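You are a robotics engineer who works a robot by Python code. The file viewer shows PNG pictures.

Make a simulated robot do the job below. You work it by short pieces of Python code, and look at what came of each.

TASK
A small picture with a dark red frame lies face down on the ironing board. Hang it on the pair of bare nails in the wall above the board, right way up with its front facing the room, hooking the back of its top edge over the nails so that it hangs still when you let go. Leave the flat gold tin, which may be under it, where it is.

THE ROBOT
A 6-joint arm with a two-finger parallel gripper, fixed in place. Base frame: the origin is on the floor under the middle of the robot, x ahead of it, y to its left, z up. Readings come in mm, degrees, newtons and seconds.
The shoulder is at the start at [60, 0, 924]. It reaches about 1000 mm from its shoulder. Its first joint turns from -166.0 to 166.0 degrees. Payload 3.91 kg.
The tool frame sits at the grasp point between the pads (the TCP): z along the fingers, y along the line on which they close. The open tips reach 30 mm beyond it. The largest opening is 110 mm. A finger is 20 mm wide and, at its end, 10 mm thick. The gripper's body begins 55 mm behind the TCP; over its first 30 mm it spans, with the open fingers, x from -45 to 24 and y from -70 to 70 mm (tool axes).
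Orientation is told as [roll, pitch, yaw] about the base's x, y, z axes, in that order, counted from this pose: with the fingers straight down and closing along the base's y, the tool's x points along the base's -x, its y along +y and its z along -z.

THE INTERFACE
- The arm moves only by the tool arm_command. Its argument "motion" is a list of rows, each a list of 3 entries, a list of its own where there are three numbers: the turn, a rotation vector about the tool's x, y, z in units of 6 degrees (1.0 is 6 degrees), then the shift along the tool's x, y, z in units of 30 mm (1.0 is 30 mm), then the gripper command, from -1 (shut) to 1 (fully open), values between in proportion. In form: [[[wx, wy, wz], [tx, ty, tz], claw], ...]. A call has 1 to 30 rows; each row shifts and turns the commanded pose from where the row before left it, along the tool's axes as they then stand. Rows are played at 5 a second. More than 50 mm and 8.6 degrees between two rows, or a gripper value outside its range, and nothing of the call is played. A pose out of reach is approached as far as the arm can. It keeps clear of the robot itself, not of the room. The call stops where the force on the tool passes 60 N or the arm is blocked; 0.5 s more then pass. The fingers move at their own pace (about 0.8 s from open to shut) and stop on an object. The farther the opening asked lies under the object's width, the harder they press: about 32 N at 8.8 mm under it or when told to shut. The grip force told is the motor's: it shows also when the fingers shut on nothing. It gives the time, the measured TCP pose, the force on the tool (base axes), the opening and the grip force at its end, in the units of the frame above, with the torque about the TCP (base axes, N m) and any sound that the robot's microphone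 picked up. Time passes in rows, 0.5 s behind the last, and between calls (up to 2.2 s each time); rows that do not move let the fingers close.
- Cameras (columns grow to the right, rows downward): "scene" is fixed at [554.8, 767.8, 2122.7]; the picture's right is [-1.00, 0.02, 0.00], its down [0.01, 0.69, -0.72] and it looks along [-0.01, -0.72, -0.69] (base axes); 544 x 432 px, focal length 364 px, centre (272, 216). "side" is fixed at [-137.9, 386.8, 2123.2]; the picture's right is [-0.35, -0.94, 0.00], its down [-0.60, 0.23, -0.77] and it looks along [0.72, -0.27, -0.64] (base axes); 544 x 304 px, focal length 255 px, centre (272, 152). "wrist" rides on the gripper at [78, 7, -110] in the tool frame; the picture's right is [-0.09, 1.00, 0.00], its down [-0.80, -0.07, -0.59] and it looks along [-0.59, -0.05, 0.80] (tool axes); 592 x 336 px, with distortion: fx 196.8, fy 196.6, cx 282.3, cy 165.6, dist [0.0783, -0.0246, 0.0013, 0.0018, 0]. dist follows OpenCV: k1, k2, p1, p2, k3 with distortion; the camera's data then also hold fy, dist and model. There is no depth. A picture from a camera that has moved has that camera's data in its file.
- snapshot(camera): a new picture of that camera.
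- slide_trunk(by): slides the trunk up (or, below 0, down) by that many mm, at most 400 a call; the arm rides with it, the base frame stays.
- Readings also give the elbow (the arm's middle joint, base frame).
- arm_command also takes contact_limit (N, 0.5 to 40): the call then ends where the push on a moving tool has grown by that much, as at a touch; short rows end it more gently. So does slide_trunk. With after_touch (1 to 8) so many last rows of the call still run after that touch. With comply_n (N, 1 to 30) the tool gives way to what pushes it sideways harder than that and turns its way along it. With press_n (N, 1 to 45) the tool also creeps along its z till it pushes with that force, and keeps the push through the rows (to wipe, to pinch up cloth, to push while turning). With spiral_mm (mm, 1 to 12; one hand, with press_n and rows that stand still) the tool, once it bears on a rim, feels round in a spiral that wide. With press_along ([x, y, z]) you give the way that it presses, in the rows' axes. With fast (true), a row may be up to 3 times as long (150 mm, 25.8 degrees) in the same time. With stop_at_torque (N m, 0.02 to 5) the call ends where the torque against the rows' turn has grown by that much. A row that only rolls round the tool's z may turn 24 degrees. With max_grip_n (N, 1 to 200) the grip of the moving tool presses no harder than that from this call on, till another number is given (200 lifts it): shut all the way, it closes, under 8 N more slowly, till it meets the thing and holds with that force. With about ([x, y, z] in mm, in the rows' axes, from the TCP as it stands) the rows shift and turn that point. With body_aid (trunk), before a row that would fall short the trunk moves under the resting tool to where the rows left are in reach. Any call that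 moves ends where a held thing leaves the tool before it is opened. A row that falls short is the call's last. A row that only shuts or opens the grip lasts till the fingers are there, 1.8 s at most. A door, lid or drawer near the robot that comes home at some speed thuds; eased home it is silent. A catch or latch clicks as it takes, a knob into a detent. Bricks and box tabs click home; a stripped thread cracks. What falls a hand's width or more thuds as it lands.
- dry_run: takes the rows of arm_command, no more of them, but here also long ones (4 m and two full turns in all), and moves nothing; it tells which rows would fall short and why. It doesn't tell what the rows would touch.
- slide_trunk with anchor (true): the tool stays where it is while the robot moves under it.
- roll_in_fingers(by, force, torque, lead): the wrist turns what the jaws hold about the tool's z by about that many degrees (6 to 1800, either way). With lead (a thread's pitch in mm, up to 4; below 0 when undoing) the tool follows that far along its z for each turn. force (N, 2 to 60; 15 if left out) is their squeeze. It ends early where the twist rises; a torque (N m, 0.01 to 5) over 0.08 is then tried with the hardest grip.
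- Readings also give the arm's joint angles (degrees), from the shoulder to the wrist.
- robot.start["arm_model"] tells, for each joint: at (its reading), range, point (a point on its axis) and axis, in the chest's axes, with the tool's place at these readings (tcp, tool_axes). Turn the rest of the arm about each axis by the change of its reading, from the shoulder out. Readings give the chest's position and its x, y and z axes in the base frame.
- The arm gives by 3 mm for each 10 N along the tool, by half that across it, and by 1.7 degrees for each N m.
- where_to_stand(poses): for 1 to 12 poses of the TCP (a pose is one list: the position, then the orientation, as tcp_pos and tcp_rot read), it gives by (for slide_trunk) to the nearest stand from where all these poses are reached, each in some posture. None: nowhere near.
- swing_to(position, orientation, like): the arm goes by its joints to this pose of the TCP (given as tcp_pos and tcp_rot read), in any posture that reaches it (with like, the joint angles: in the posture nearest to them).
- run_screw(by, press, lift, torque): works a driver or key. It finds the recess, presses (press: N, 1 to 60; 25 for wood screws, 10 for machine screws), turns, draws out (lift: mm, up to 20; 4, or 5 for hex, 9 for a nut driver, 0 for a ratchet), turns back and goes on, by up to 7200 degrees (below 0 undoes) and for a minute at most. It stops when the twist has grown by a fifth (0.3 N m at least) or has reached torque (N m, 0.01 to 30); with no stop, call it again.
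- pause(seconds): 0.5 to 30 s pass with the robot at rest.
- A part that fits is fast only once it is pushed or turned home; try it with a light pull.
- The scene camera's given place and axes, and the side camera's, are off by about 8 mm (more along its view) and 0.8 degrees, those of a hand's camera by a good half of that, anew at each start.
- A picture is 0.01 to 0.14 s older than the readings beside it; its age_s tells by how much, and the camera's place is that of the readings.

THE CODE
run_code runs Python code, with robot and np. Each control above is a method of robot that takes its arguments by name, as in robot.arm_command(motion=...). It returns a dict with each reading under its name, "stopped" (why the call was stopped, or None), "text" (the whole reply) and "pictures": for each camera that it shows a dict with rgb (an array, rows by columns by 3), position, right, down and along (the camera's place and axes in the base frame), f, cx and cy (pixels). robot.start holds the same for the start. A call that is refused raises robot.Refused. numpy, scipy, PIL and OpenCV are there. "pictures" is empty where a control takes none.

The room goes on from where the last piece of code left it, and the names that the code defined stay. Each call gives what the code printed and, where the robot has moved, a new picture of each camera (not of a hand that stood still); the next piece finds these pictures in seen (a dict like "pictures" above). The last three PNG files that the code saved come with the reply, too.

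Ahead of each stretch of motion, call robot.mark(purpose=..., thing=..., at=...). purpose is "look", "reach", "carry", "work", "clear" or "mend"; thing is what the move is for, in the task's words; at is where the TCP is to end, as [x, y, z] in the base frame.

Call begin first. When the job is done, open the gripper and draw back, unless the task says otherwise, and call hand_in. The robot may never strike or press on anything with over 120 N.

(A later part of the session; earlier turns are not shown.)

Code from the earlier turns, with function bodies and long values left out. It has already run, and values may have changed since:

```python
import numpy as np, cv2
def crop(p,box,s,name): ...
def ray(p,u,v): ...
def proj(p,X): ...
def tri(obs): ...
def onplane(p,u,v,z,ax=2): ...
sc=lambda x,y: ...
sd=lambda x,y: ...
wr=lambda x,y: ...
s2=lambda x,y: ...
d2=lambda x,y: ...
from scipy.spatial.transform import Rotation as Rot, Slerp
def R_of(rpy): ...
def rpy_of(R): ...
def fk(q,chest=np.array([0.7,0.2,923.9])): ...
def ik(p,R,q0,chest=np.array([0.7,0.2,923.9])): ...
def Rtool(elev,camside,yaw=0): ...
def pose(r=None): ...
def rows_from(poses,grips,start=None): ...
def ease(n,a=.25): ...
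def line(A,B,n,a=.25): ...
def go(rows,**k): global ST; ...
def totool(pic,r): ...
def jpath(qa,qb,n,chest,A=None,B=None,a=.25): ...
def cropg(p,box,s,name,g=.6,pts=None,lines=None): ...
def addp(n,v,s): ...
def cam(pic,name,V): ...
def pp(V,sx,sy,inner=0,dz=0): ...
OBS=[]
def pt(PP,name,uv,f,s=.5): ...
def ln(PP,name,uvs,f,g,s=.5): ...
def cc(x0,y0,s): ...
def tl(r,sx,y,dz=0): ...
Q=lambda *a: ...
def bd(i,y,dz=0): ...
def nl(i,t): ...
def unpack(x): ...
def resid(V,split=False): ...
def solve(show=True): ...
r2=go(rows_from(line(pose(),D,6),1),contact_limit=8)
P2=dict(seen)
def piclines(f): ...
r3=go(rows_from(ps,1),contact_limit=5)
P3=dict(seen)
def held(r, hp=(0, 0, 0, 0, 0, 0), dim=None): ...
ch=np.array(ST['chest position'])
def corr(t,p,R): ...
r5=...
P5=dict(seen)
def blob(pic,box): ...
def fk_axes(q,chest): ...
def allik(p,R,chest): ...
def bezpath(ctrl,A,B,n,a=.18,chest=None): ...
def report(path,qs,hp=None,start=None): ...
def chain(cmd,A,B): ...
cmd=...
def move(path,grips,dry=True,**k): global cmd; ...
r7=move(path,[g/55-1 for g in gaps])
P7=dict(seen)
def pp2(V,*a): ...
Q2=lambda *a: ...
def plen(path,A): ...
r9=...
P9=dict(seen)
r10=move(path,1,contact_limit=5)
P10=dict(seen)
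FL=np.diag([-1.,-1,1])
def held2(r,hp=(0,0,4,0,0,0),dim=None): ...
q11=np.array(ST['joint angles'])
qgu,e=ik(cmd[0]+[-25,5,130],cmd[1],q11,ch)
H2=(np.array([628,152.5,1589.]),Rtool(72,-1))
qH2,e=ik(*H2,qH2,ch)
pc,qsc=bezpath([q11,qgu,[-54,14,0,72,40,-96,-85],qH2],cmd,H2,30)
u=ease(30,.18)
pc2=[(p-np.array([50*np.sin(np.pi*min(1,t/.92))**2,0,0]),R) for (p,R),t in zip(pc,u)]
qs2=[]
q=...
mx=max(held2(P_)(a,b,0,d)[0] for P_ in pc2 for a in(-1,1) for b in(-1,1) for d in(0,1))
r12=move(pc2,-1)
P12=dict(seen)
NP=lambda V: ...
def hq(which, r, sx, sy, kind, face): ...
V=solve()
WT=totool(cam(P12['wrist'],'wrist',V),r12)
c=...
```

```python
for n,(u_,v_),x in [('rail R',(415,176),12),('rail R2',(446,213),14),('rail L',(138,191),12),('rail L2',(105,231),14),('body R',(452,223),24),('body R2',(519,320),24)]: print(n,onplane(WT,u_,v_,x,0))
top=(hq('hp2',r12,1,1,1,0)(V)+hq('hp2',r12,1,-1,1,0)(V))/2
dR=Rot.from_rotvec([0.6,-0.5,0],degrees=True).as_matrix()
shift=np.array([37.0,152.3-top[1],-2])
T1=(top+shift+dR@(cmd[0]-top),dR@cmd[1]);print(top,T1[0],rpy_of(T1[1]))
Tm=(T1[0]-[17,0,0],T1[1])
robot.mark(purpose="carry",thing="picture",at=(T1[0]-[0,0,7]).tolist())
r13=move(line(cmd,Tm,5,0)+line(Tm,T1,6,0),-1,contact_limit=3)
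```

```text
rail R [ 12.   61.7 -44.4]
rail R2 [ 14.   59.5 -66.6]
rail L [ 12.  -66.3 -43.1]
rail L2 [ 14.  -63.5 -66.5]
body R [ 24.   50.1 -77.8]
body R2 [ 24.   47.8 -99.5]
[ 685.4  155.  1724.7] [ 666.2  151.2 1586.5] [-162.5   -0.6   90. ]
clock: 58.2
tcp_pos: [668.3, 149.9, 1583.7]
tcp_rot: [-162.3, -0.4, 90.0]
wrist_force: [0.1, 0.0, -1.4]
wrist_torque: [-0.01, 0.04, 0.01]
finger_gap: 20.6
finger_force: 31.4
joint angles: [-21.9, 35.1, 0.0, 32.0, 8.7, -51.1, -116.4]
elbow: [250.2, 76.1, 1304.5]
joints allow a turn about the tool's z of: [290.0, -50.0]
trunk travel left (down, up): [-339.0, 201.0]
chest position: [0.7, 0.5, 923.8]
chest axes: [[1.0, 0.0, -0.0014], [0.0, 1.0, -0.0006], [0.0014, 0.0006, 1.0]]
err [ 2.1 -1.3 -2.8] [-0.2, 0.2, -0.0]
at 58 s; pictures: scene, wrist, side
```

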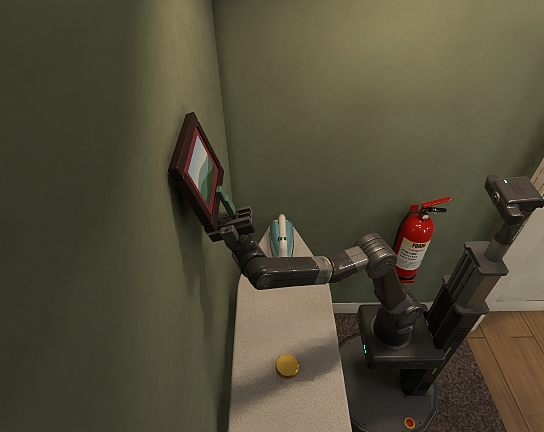

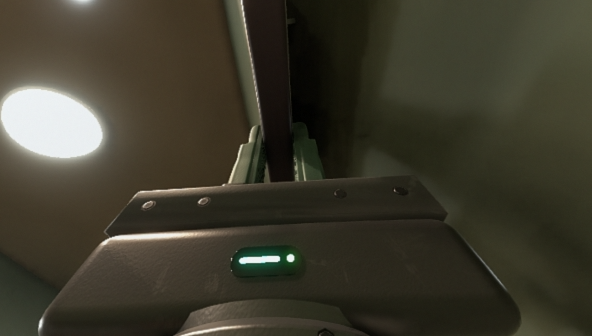

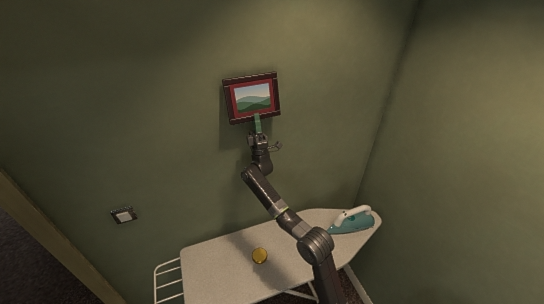

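```python
P13=dict(seen)
def hl(r):
    L=[];cs=[(-1,-1),(-1,1),(1,1),(1,-1)]
    for i in range(4):
        a,b=cs[i],cs[(i+1)%4]
        for k,fc in[(0,0),(0,1),(1,0),(2,2)]: L.append((hq('hp2',r,*a,k,fc)(V),hq('hp2',r,*b,k,fc)(V)))
    return L
cropg(cam(P13['wrist'],'wrist',V),(230,0,480,230),5,'a.png',g=.4,pts=NP(V))
cropg(cam(P13['scene'],'scene',V),(150,100,280,280),7,'b.png',g=.6,pts=NP(V),lines=[([732,30,1742],[732,280,1742])])
cropg(cam(P13['side'],'side',V),(205,55,305,165),10,'c.png',g=.7,pts=NP(V),lines=hl(r13))
for nm,a in [('top back outer',(0,0)),('top back inner',(1,0))]:
    print(nm,hq('hp2',r13,1,1,*a)(V),hq('hp2',r13,1,-1,*a)(V))
```

```text
top back outer [ 728.3   50.6 1741.1] [ 728.2  252.7 1740.7]
top back inner [ 721.9   71.5 1721.1] [ 721.8  231.7 1720.7]
at 58 s; pictures: a.png, b.png, c.png
```

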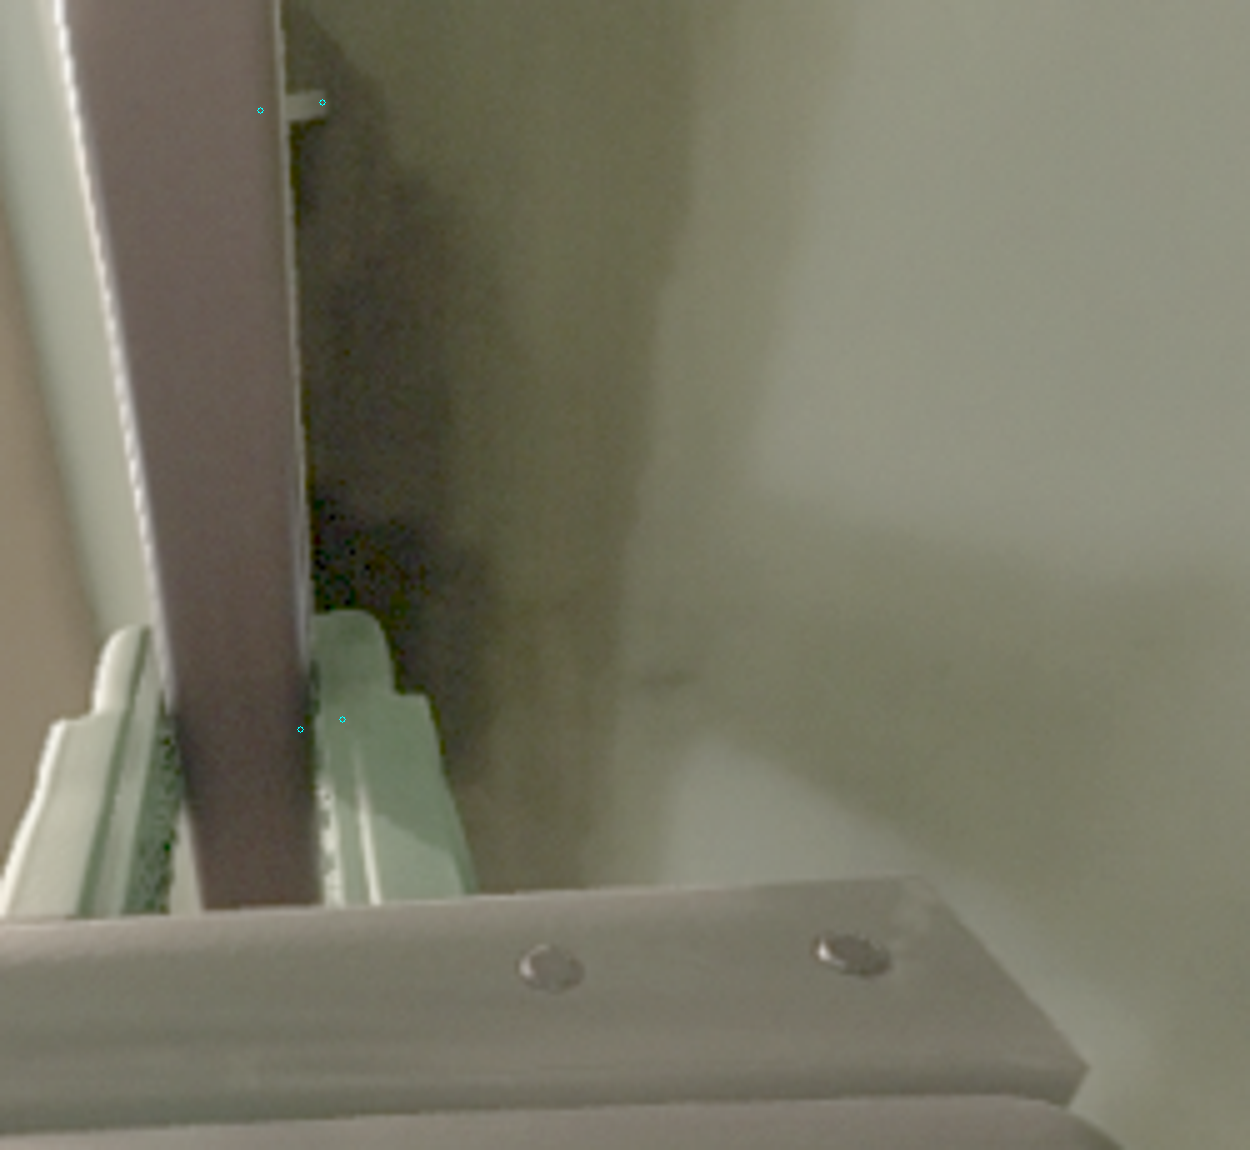

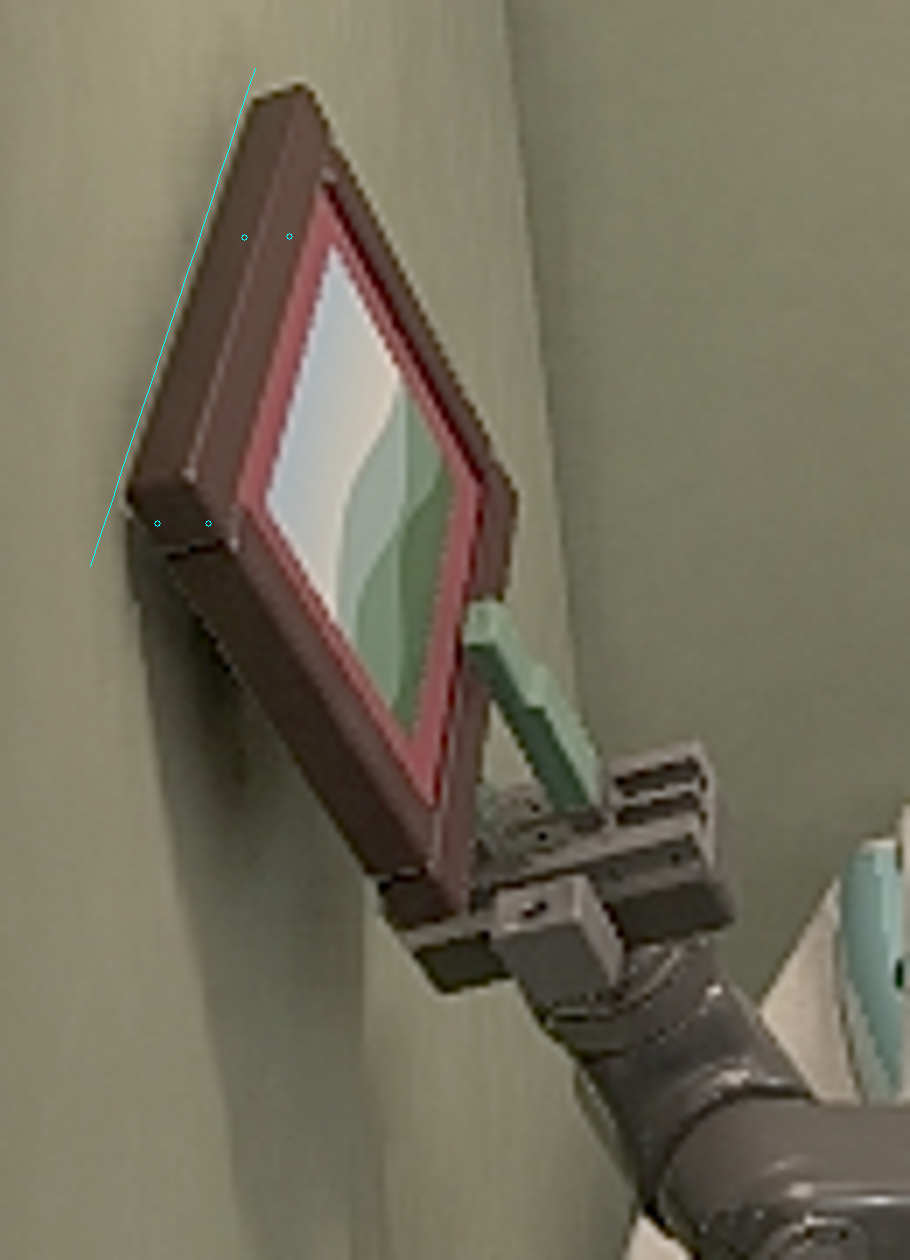

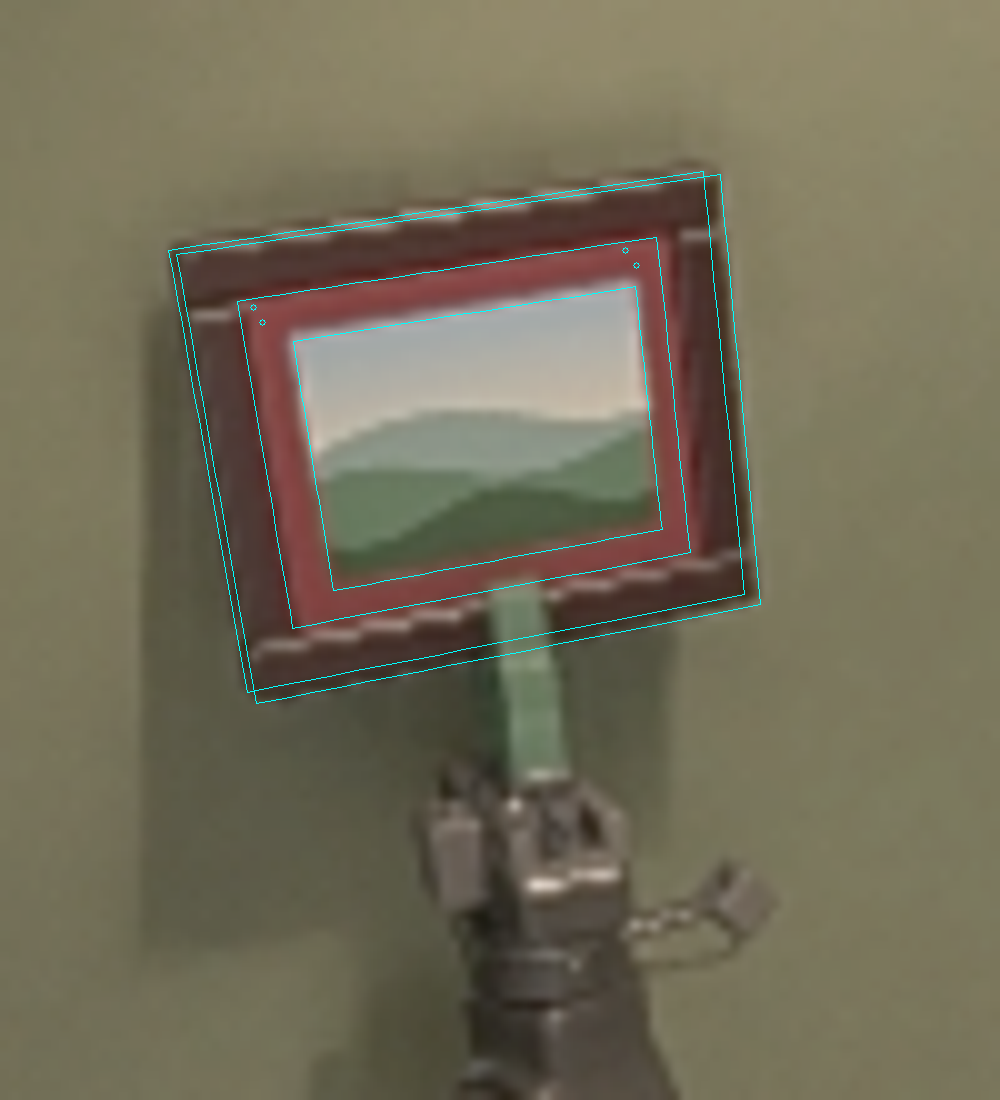

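```python
p,R=cmd
path=[(p+d,R) for d in ([.8,.1,-.3],[1.6,.2,-.8],[2.3,.3,-1.5])]+[(p+[2.3,.3,-1.5-.6*i],R) for i in range(1,18)]
robot.mark(purpose="carry",thing="picture",at=(p+[2.3,.3,-7]).tolist())
r14=move(path,-1,contact_limit=2)
```

```text
clock: 60.3
tcp_pos: [670.6, 152.4, 1580.7]
tcp_rot: [-162.8, -0.3, 89.9]
wrist_force: [-1.5, 0.0, -1.5]
wrist_torque: [-0.04, -0.2, -0.07]
finger_gap: 20.6
finger_force: 31.3
joint angles: [-21.9, 35.6, 0.0, 31.8, 8.4, -51.9, -116.3]
elbow: [256.1, 78.9, 1306.3]
joints allow a turn about the tool's z of: [290.0, -50.0]
trunk travel left (down, up): [-339.0, 201.0]
chest position: [0.5, 0.5, 923.8]
chest axes: [[1.0, 0.0, -0.0011], [0.0, 1.0, -0.0007], [0.0011, 0.0007, 1.0]]
stopped in row 8: the force on the tool changed by as much as was asked; the commanded pose now lies on the row's line, as far along as the tool got
err [2.1 0.9 5.9] [-0.3, -0.3, -0.1]
at 60 s; pictures: scene, wrist, side
```

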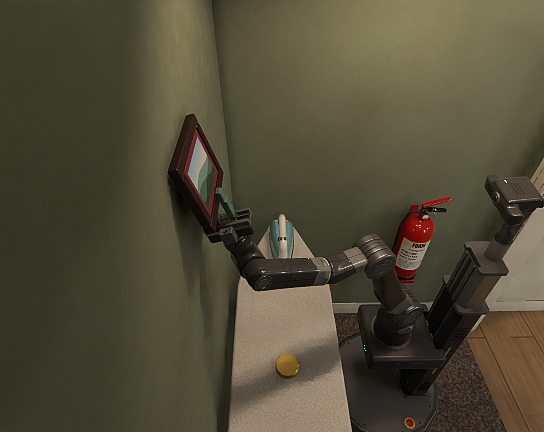

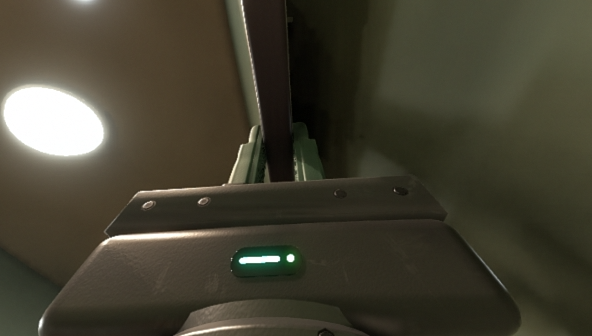

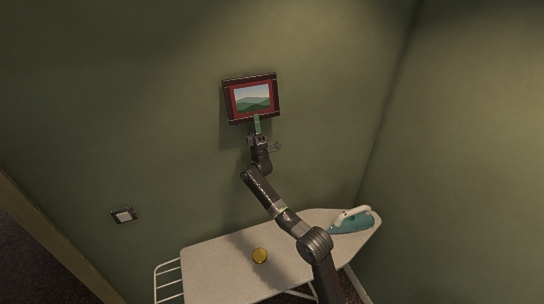

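```python
cmd=(p+[2.3,.3,-4.],R);p14=cmd[0].copy()
path=[(p14+[0,0,-.6*i],R) for i in range(1,14)]
robot.mark(purpose="carry",thing="picture",at=(p14-[0,0,4]).tolist())
r15=move(path,-1,contact_limit=2.5)
```

```text
clock: 63.3
tcp_pos: [671.6, 149.9, 1575.2]
tcp_rot: [-162.7, -0.4, 89.9]
wrist_force: [-0.8, -0.5, -0.5]
wrist_torque: [-0.02, -0.22, -0.08]
finger_gap: 20.6
finger_force: 31.8
joint angles: [-21.9, 35.5, 0.0, 32.9, 8.4, -52.9, -116.1]
elbow: [253.8, 73.9, 1301.1]
joints allow a turn about the tool's z of: [290.0, -50.0]
trunk travel left (down, up): [-339.0, 201.0]
chest position: [0.4, 0.5, 923.8]
chest axes: [[1.0, 0.0, -0.0011], [0.0, 1.0, -0.0007], [0.0011, 0.0007, 1.0]]
stopped in row 12: the force on the tool changed by as much as was asked; the commanded pose now lies on the row's line, as far along as the tool got
err [ 3.1 -1.6  0.5] [-0.2, -0.2, -0.1]
at 63 s; pictures: scene, wrist, side
```

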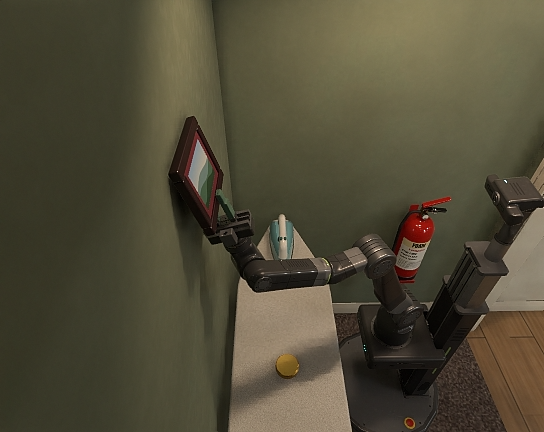

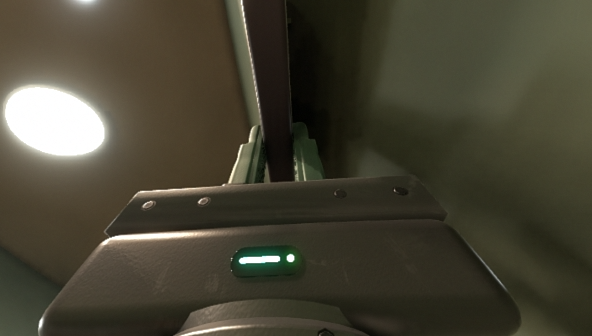

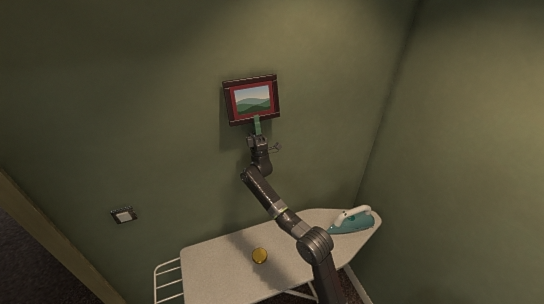

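```python
P15=dict(seen)
cmd=(p14+[0,0,-6.],R)
rp=robot.pause(seconds=1);print(rp['text'])
for nm,a in [('top back outer',(0,0)),('top back inner',(1,0))]:
    print(nm,hq('hp2',r15,1,1,*a)(V),hq('hp2',r15,1,-1,*a)(V))
cropg(cam(P15['wrist'],'wrist',V),(260,0,340,60),12,'a.png',g=.35,pts=NP(V))
cropg(cam(P15['scene'],'scene',V),(150,100,280,280),7,'b.png',g=.6,pts=NP(V),lines=[([732,30,1733],[732,280,1733]),([725.5,30,1715],[725.5,253,1715])])
cropg(cam(P15['side'],'side',V),(205,55,305,165),10,'c.png',g=.7,pts=NP(V),lines=hl(r15))
```

```text
clock: 64.3
tcp_pos: [671.5, 149.9, 1575.3]
tcp_rot: [-162.7, -0.4, 89.9]
wrist_force: [-1.9, 1.0, -0.7]
mean force: [-1.12, 0.45, -0.52]
wrist_torque: [0.03, -0.24, -0.07]
finger_gap: 20.6
finger_force: 31.4
joint angles: [-21.9, 35.5, 0.0, 32.9, 8.4, -52.9, -116.1]
elbow: [253.8, 73.9, 1301.1]
trunk travel left (down, up): [-339.0, 201.0]
chest position: [0.4, 0.5, 923.8]
chest axes: [[1.0, 0.0, -0.0011], [0.0, 1.0, -0.0007], [0.0011, 0.0007, 1.0]]
top back outer [ 730.3   50.5 1733. ] [ 730.6  252.6 1732.6]
top back inner [ 724.1   71.4 1712.9] [ 724.3  231.6 1712.6]
at 64 s; pictures: scene, wrist, side, a.png, b.png, c.png
```

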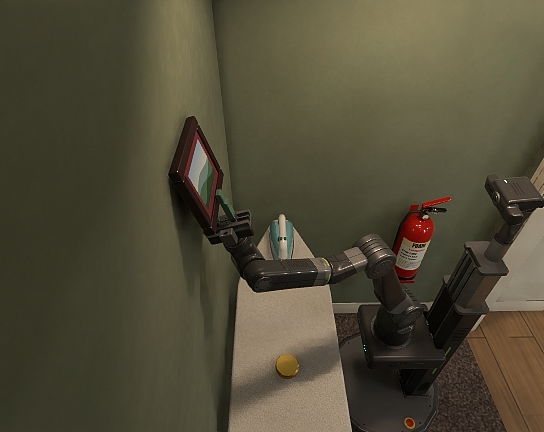

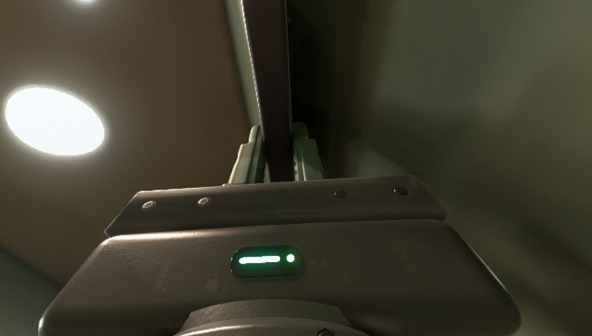

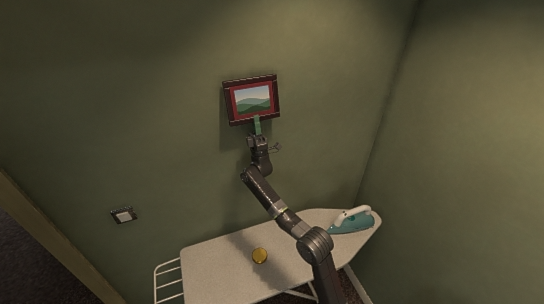

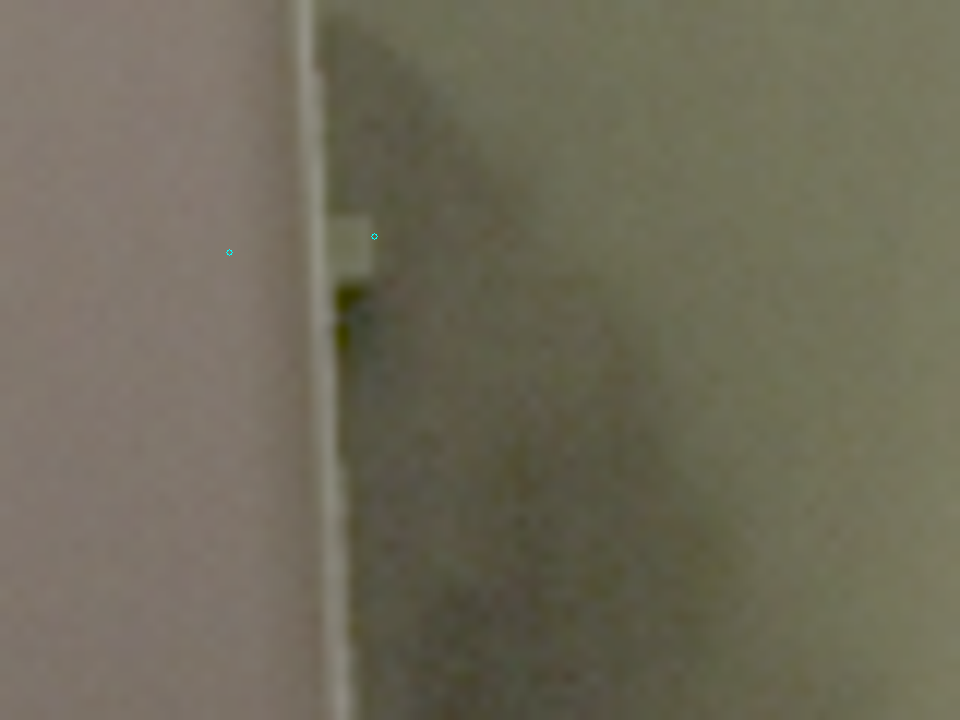

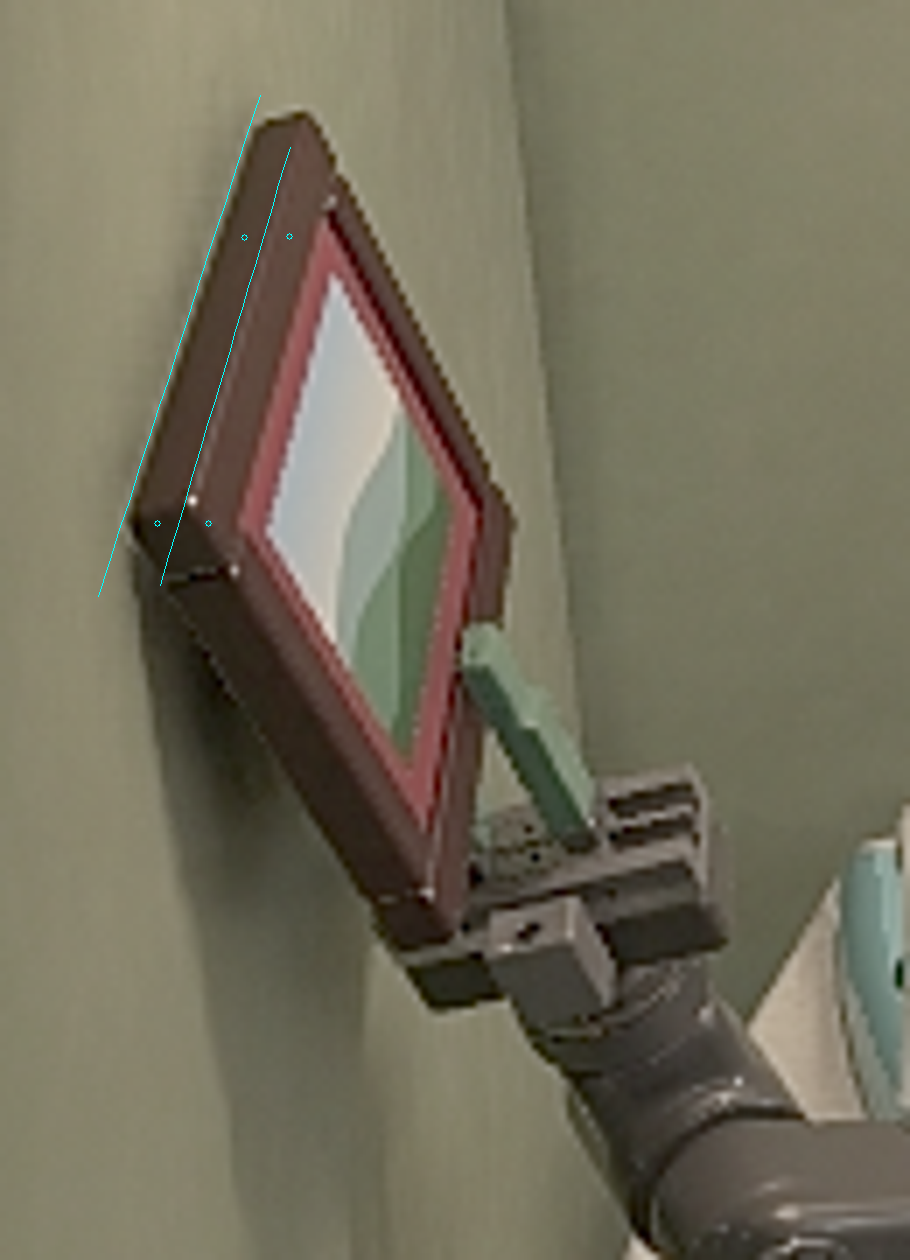

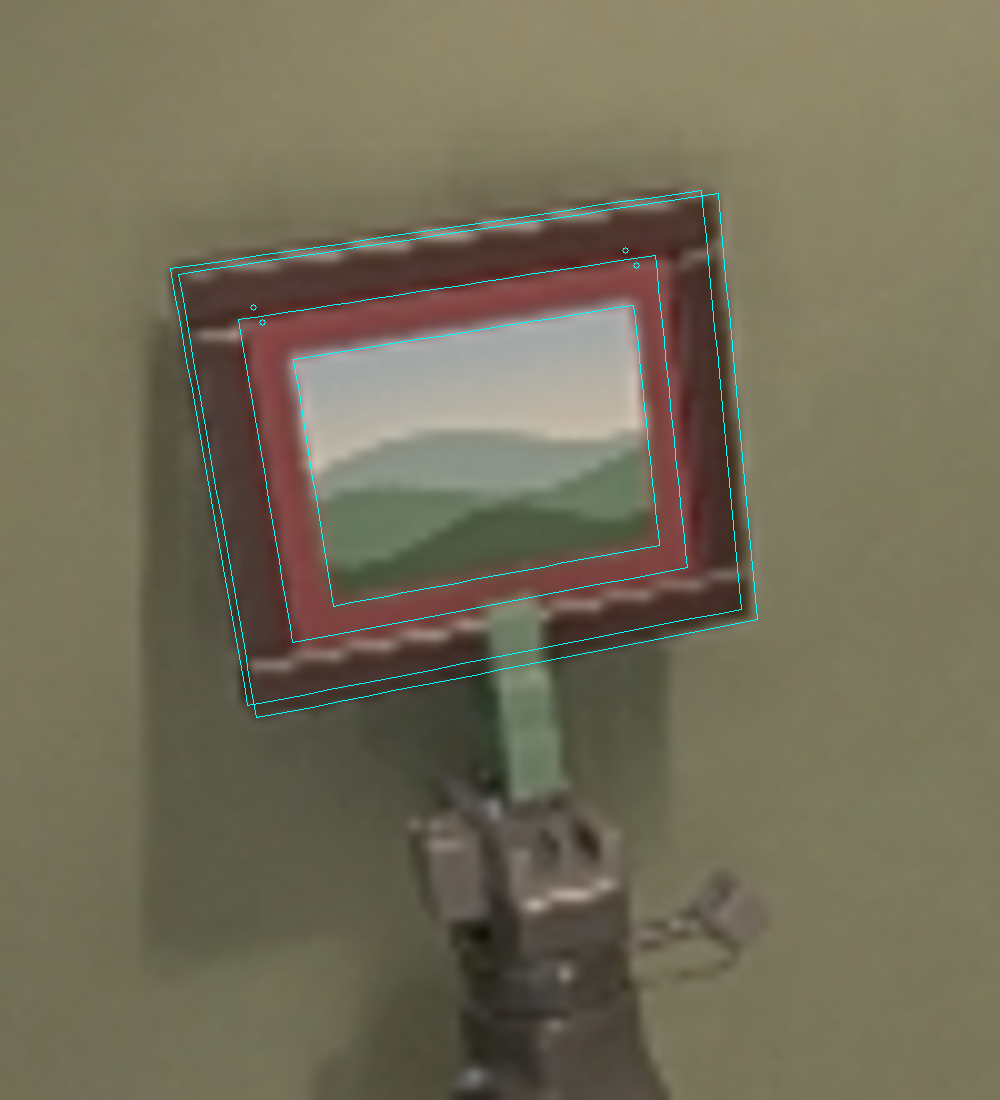

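```python
p15=cmd[0].copy()
path=[(p15+[0,0,-.3*i],R) for i in range(1,11)]
robot.mark(purpose="work",thing="picture",at=(p15-[0,0,1.5]).tolist())
r16=move(path,-1,contact_limit=5)
print(robot.pause(seconds=.6)['text'])
```

```text
clock: 65.7
tcp_pos: [670.8, 150.7, 1575.8]
tcp_rot: [-162.4, -0.4, 89.8]
wrist_force: [-1.1, -0.5, -2.1]
wrist_torque: [0.07, -0.06, -0.08]
finger_gap: 20.6
finger_force: 30.9
joint angles: [-22.0, 35.1, 0.0, 33.3, 8.6, -52.6, -116.3]
elbow: [248.7, 75.5, 1307.1]
joints allow a turn about the tool's z of: [290.0, -50.0]
trunk travel left (down, up): [-339.0, 201.0]
chest position: [0.6, 0.5, 923.7]
chest axes: [[1.0, 0.0, -0.0013], [0.0, 1.0, -0.0006], [0.0013, 0.0006, 1.0]]
stopped in row 5: the force on the tool changed by as much as was asked; the commanded pose now lies on the row's line, as far along as the tool got
err [ 2.3 -0.8  2.3] [-0.2, 0.1, -0.2]
clock: 66.3
tcp_pos: [671.2, 150.7, 1575.6]
tcp_rot: [-162.6, -0.4, 89.9]
wrist_force: [-1.1, -0.1, -0.7]
mean force: [-0.56, 0.38, -1.28]
wrist_torque: [0.07, -0.09, -0.06]
finger_gap: 20.6
finger_force: 31.5
joint angles: [-21.9, 35.3, 0.0, 33.2, 8.5, -52.8, -116.2]
elbow: [251.7, 78.5, 1303.9]
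trunk travel left (down, up): [-339.0, 201.0]
chest position: [0.5, 0.5, 923.8]
chest axes: [[1.0, 0.0, -0.0012], [0.0, 1.0, -0.0006], [0.0012, 0.0006, 1.0]]
at 66 s; pictures: scene, wrist, side
```

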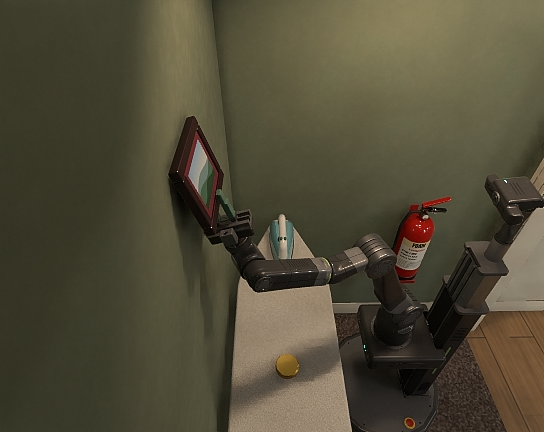

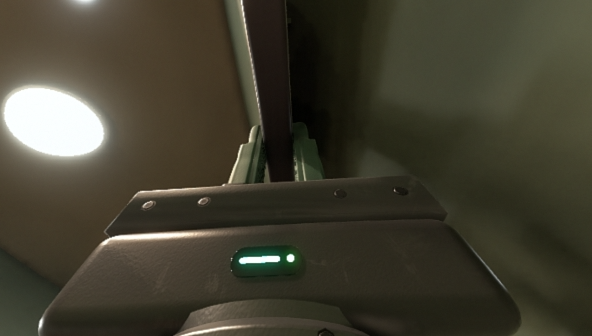

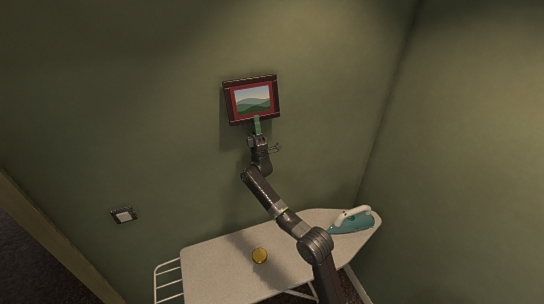

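```python
cmd=(p15.copy(),R)
pr=p15+[.3,0,-.5]
robot.mark(purpose="clear",thing="picture",at=pr.tolist())
r17=move([(pr,R)]*8,[g/55-1 for g in [0,0,25,25,25,80,80,80]])
```

```text
clock: 69.0
tcp_pos: [672.2, 151.3, 1575.9]
tcp_rot: [-162.4, -0.7, 89.9]
wrist_force: [-0.4, 0.0, 0.4]
mean force: [0.19, -0.06, -0.26]
wrist_torque: [-0.03, -0.03, 0.0]
finger_gap: 80.1
finger_force: 0.9
joint angles: [-22.1, 35.4, 0.0, 32.9, 9.0, -52.6, -116.5]
elbow: [254.0, 78.8, 1302.2]
joints allow a turn about the tool's z of: [290.0, -50.0]
trunk travel left (down, up): [-339.0, 201.0]
chest position: [0.6, 0.5, 923.8]
chest axes: [[1.0, 0.0, -0.0013], [0.0, 1.0, -0.0006], [0.0013, 0.0006, 1.0]]
err [ 3.4 -0.2 -0.1] [0.1, 0.1, -0.1]
at 69 s; pictures: scene, wrist, side
```

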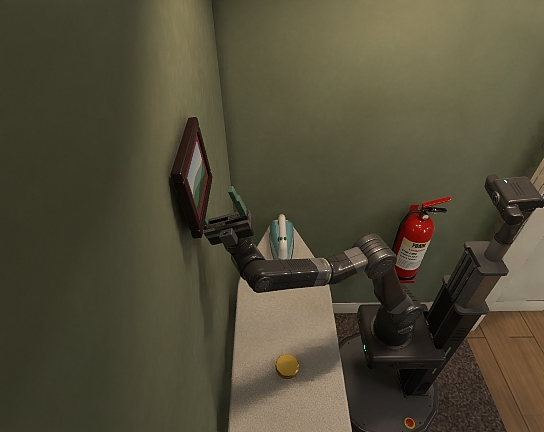

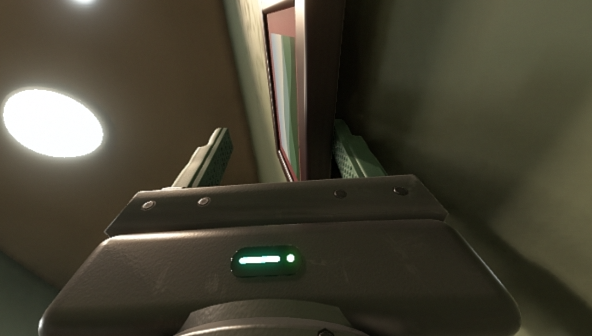

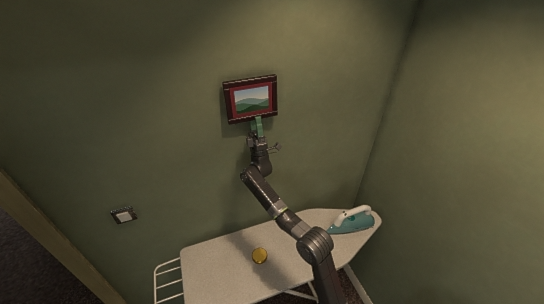

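```python
P17=dict(seen)
def hung(tilt,hook=(725.5,152,1715),roll=0,yaw=0):
    Rr=Rot.from_euler('yxz',[tilt,roll,yaw],degrees=True).as_matrix()
    Hh,W,b,T=163.1,202.1,21.5,20
    def f(sx,sy,kind,face):
        h,w=[(Hh/2,W/2),(Hh/2-b,W/2-b),(V['print'][0]/2,V['print'][1]/2),(Hh/2-b,W/2)][kind]
        return np.array(hook)+Rr@[[-1.5,-19.5,-15.8][face],-sy*w,sx*h-(Hh/2-b)]
    return f
def hl2(f):
    L=[];cs=[(-1,-1),(-1,1),(1,1),(1,-1)]
    for i in range(4):
        for k,fc in[(0,0),(0,1),(2,2)]: L.append((f(*cs[i],k,fc),f(*cs[(i+1)%4],k,fc)))
    return L
cropg(cam(P17['wrist'],'wrist',V),(200,0,480,230),4,'a.png',g=.45,pts=NP(V))
cropg(cam(P17['scene'],'scene',V),(150,100,280,280),7,'b.png',g=.6,lines=hl2(hung(5.6)))
cropg(cam(P17['wrist'],'wrist',V),(200,0,480,230),4,'c.png',g=.45,lines=hl2(hung(5.6)))
```

```text
at 69 s; pictures: a.png, b.png, c.png
```

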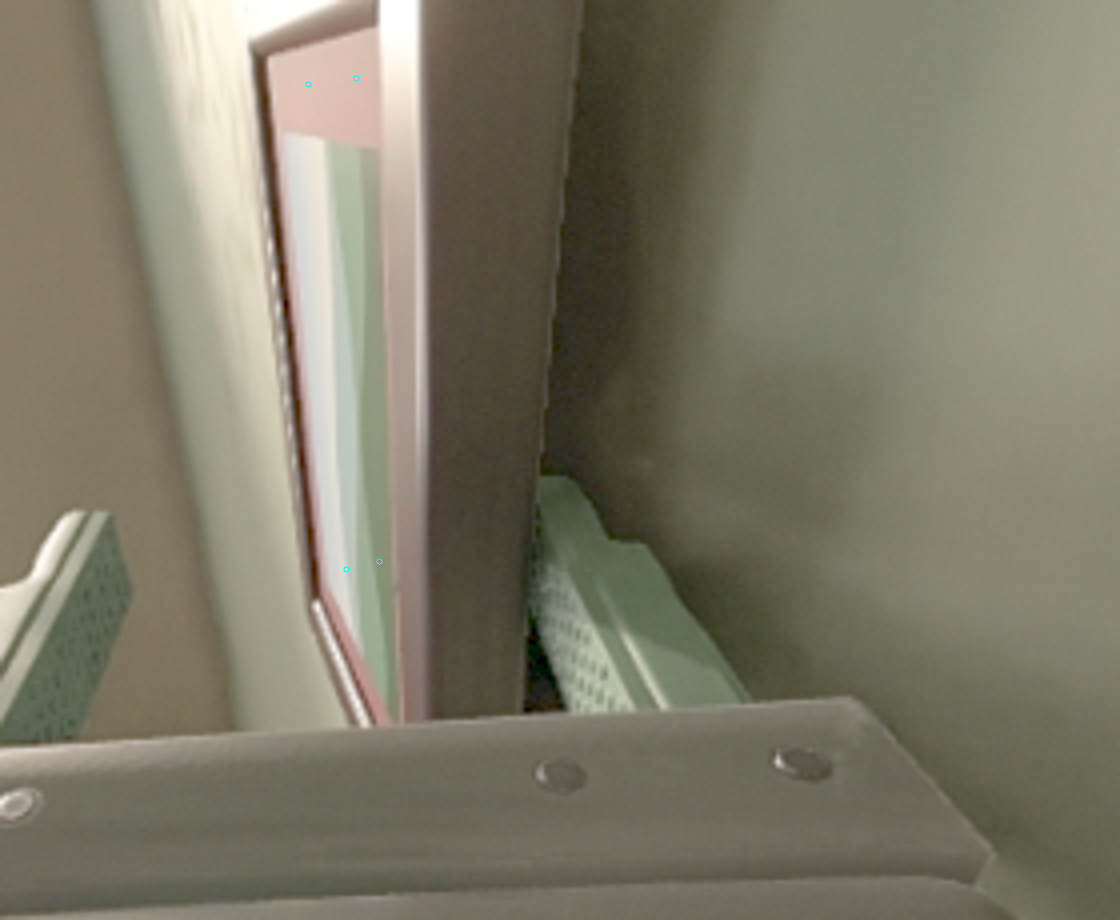

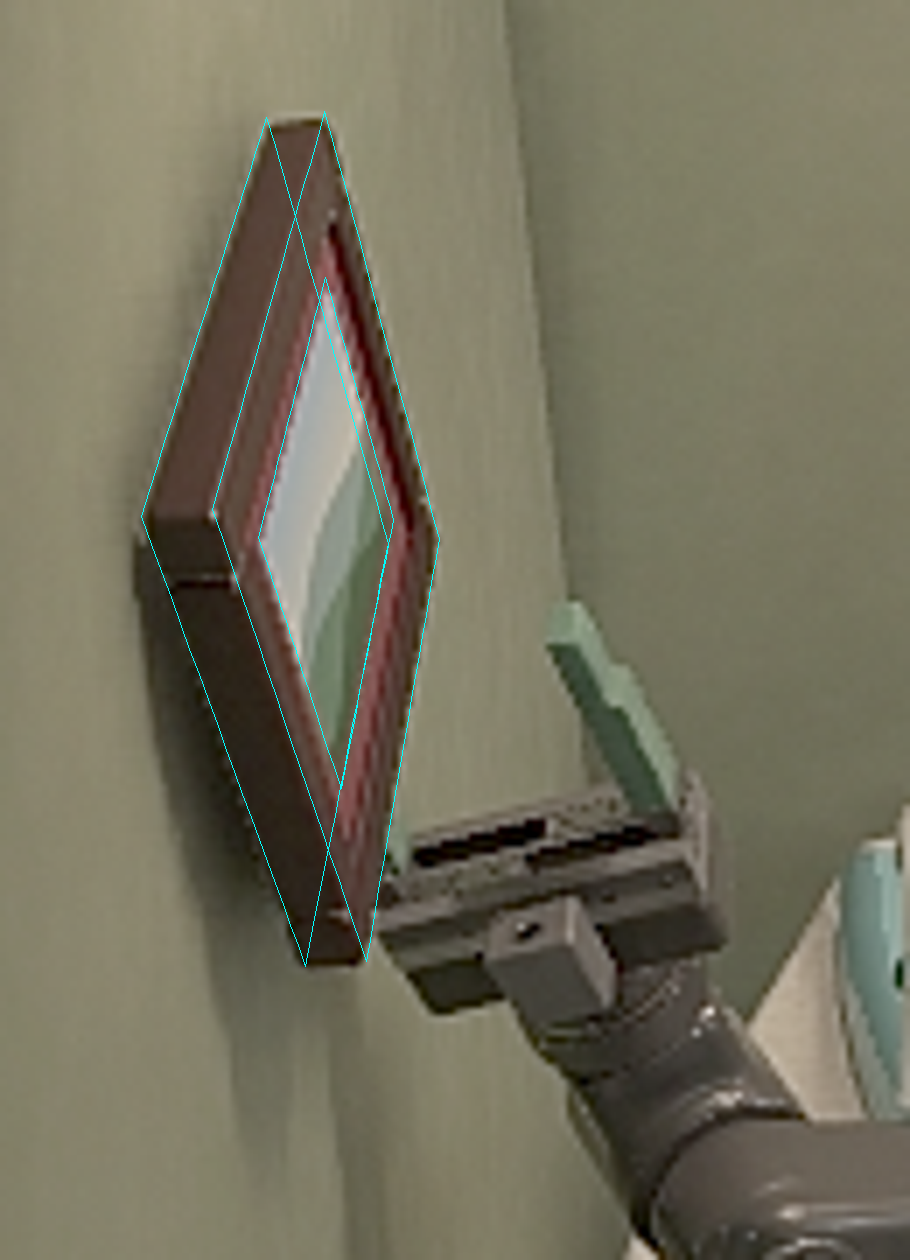

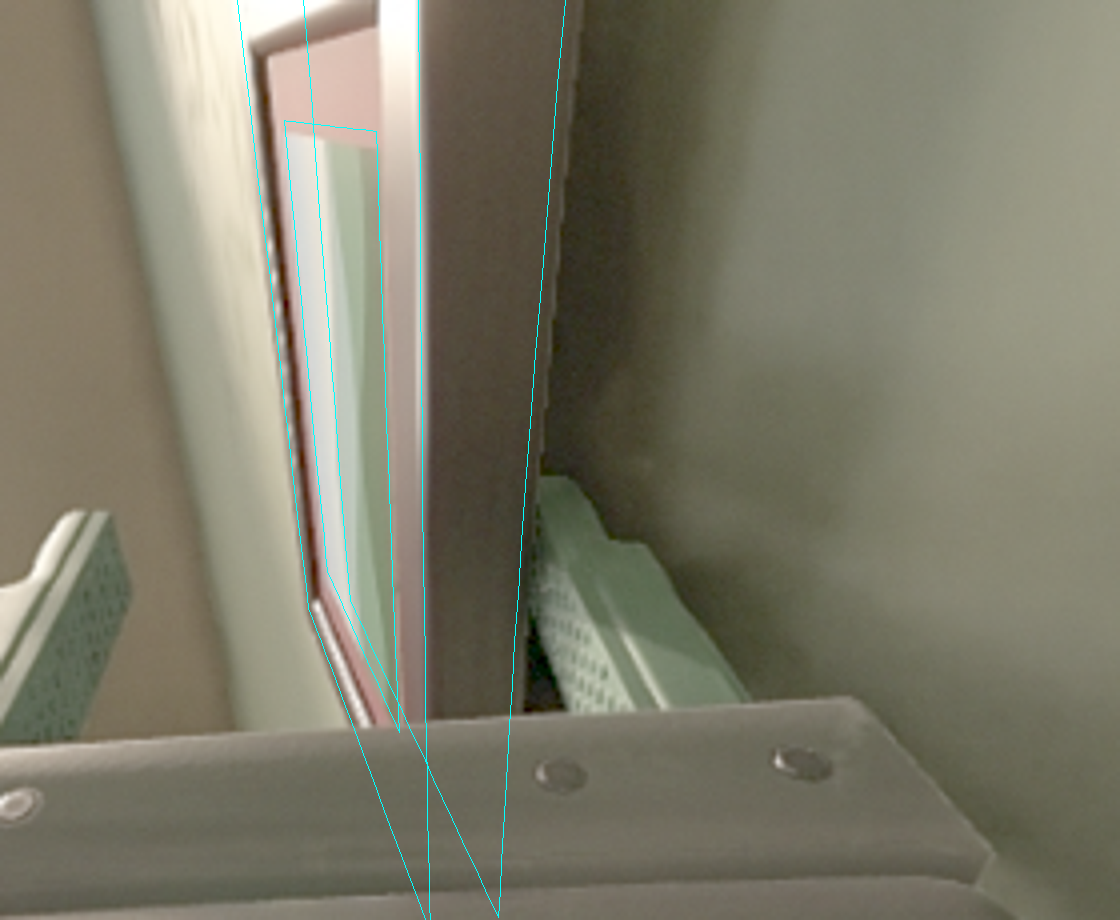

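```python
p,R=cmd
dd=[[0,0,-z] for z in np.linspace(1.3,24,18)]+[[0,0,-27],[-1,0,-32],[-5,0,-39],[-14,0,-48],[-30,0,-58],[-52,0,-68],[-78,0,-77],[-104,0,-85],[-126,0,-91],[-142,0,-95],[-150,0,-97]]
gaps=[80]*24+[110]*5
robot.mark(purpose="clear",thing="picture",at=(p+dd[-1]).tolist())
r18=move([(p+d,R) for d in dd],[g/55-1 for g in gaps])
```

```text
clock: 75.2
tcp_pos: [519.7, 151.6, 1479.1]
tcp_rot: [-162.3, -0.5, 90.0]
wrist_force: [-0.6, 0.1, -0.8]
wrist_torque: [0.02, -0.01, -0.05]
finger_gap: 109.9
finger_force: 0.1
joint angles: [-29.7, 14.8, 0.0, 76.4, 9.5, -76.1, -120.8]
elbow: [114.0, 28.3, 1353.5]
joints allow a turn about the tool's z of: [290.0, -50.0]
trunk travel left (down, up): [-339.0, 201.0]
chest position: [0.4, -0.6, 923.7]
chest axes: [[1.0, 0.0, -0.0004], [0.0, 1.0, -0.0005], [0.0004, 0.0005, 1.0]]
err [0.9 0.1 0.1] [-0.1, 0.2, -0.0]
at 75 s; pictures: scene, wrist, side
```

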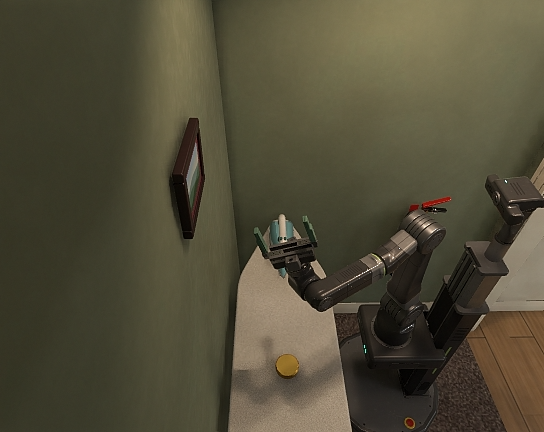

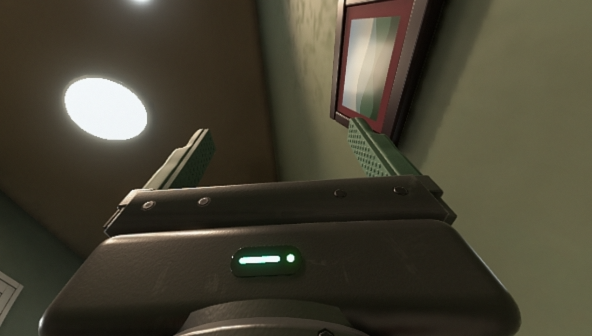

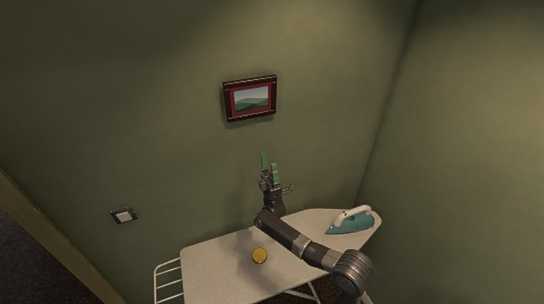

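```python
P18=dict(seen)
print(robot.pause(seconds=3)['text'])
P19={n:robot.snapshot(camera=n)['pictures'][n] for n in('scene','side','wrist')}
for n,bx in[('scene',(160,105,220,250)),('side',(212,65,290,135))]:
    g=[cv2.cvtColor(P[n]['rgb'][bx[1]:bx[3],bx[0]:bx[2]],cv2.COLOR_RGB2GRAY).astype(np.float32) for P in(P18,P19)]
    print(n,np.round(cv2.findTransformECC(g[0],g[1],np.eye(2,3,dtype=np.float32),cv2.MOTION_TRANSLATION)[1][:,2],3).tolist())
f=hung(-2.7,(725.3,152.5,1715.3))
cropg(cam(P19['wrist'],'wrist',V),(250,0,470,200),5,'a.png',g=.6,lines=hl2(f),pts=NP(V))
ring=[np.array([501.2+37*np.cos(a),213.5+37*np.sin(a),899]) for a in np.linspace(0,6.28,16)]
cropg(cam(P19['scene'],'scene',V),(150,100,320,390),5,'b.png',g=.6,lines=hl2(f),pts=ring+[V['iron']])
cropg(cam(P19['side'],'side',V),(205,55,305,145),10,'c.png',g=.7,pts=NP(V))
```

```text
clock: 78.2
tcp_pos: [520.2, 151.6, 1479.3]
tcp_rot: [-162.2, -0.7, 89.9]
wrist_force: [-0.2, 0.2, 0.2]
mean force: [0.08, -0.09, 0.02]
wrist_torque: [0.01, 0.0, 0.03]
finger_gap: 109.9
finger_force: 0.0
joint angles: [-29.6, 14.8, 0.0, 76.3, 9.5, -76.2, -120.7]
elbow: [116.7, 30.1, 1351.8]
trunk travel left (down, up): [-339.0, 201.0]
chest position: [0.5, -0.6, 923.7]
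chest axes: [[1.0, 0.0, -0.0006], [0.0, 1.0, -0.0005], [0.0006, 0.0005, 1.0]]
scene [0.0020000000949949026, 0.026000000536441803]
side [0.009999999776482582, 0.004999999888241291]
at 78 s; pictures: scene, wrist, side, a.png, b.png, c.png
```

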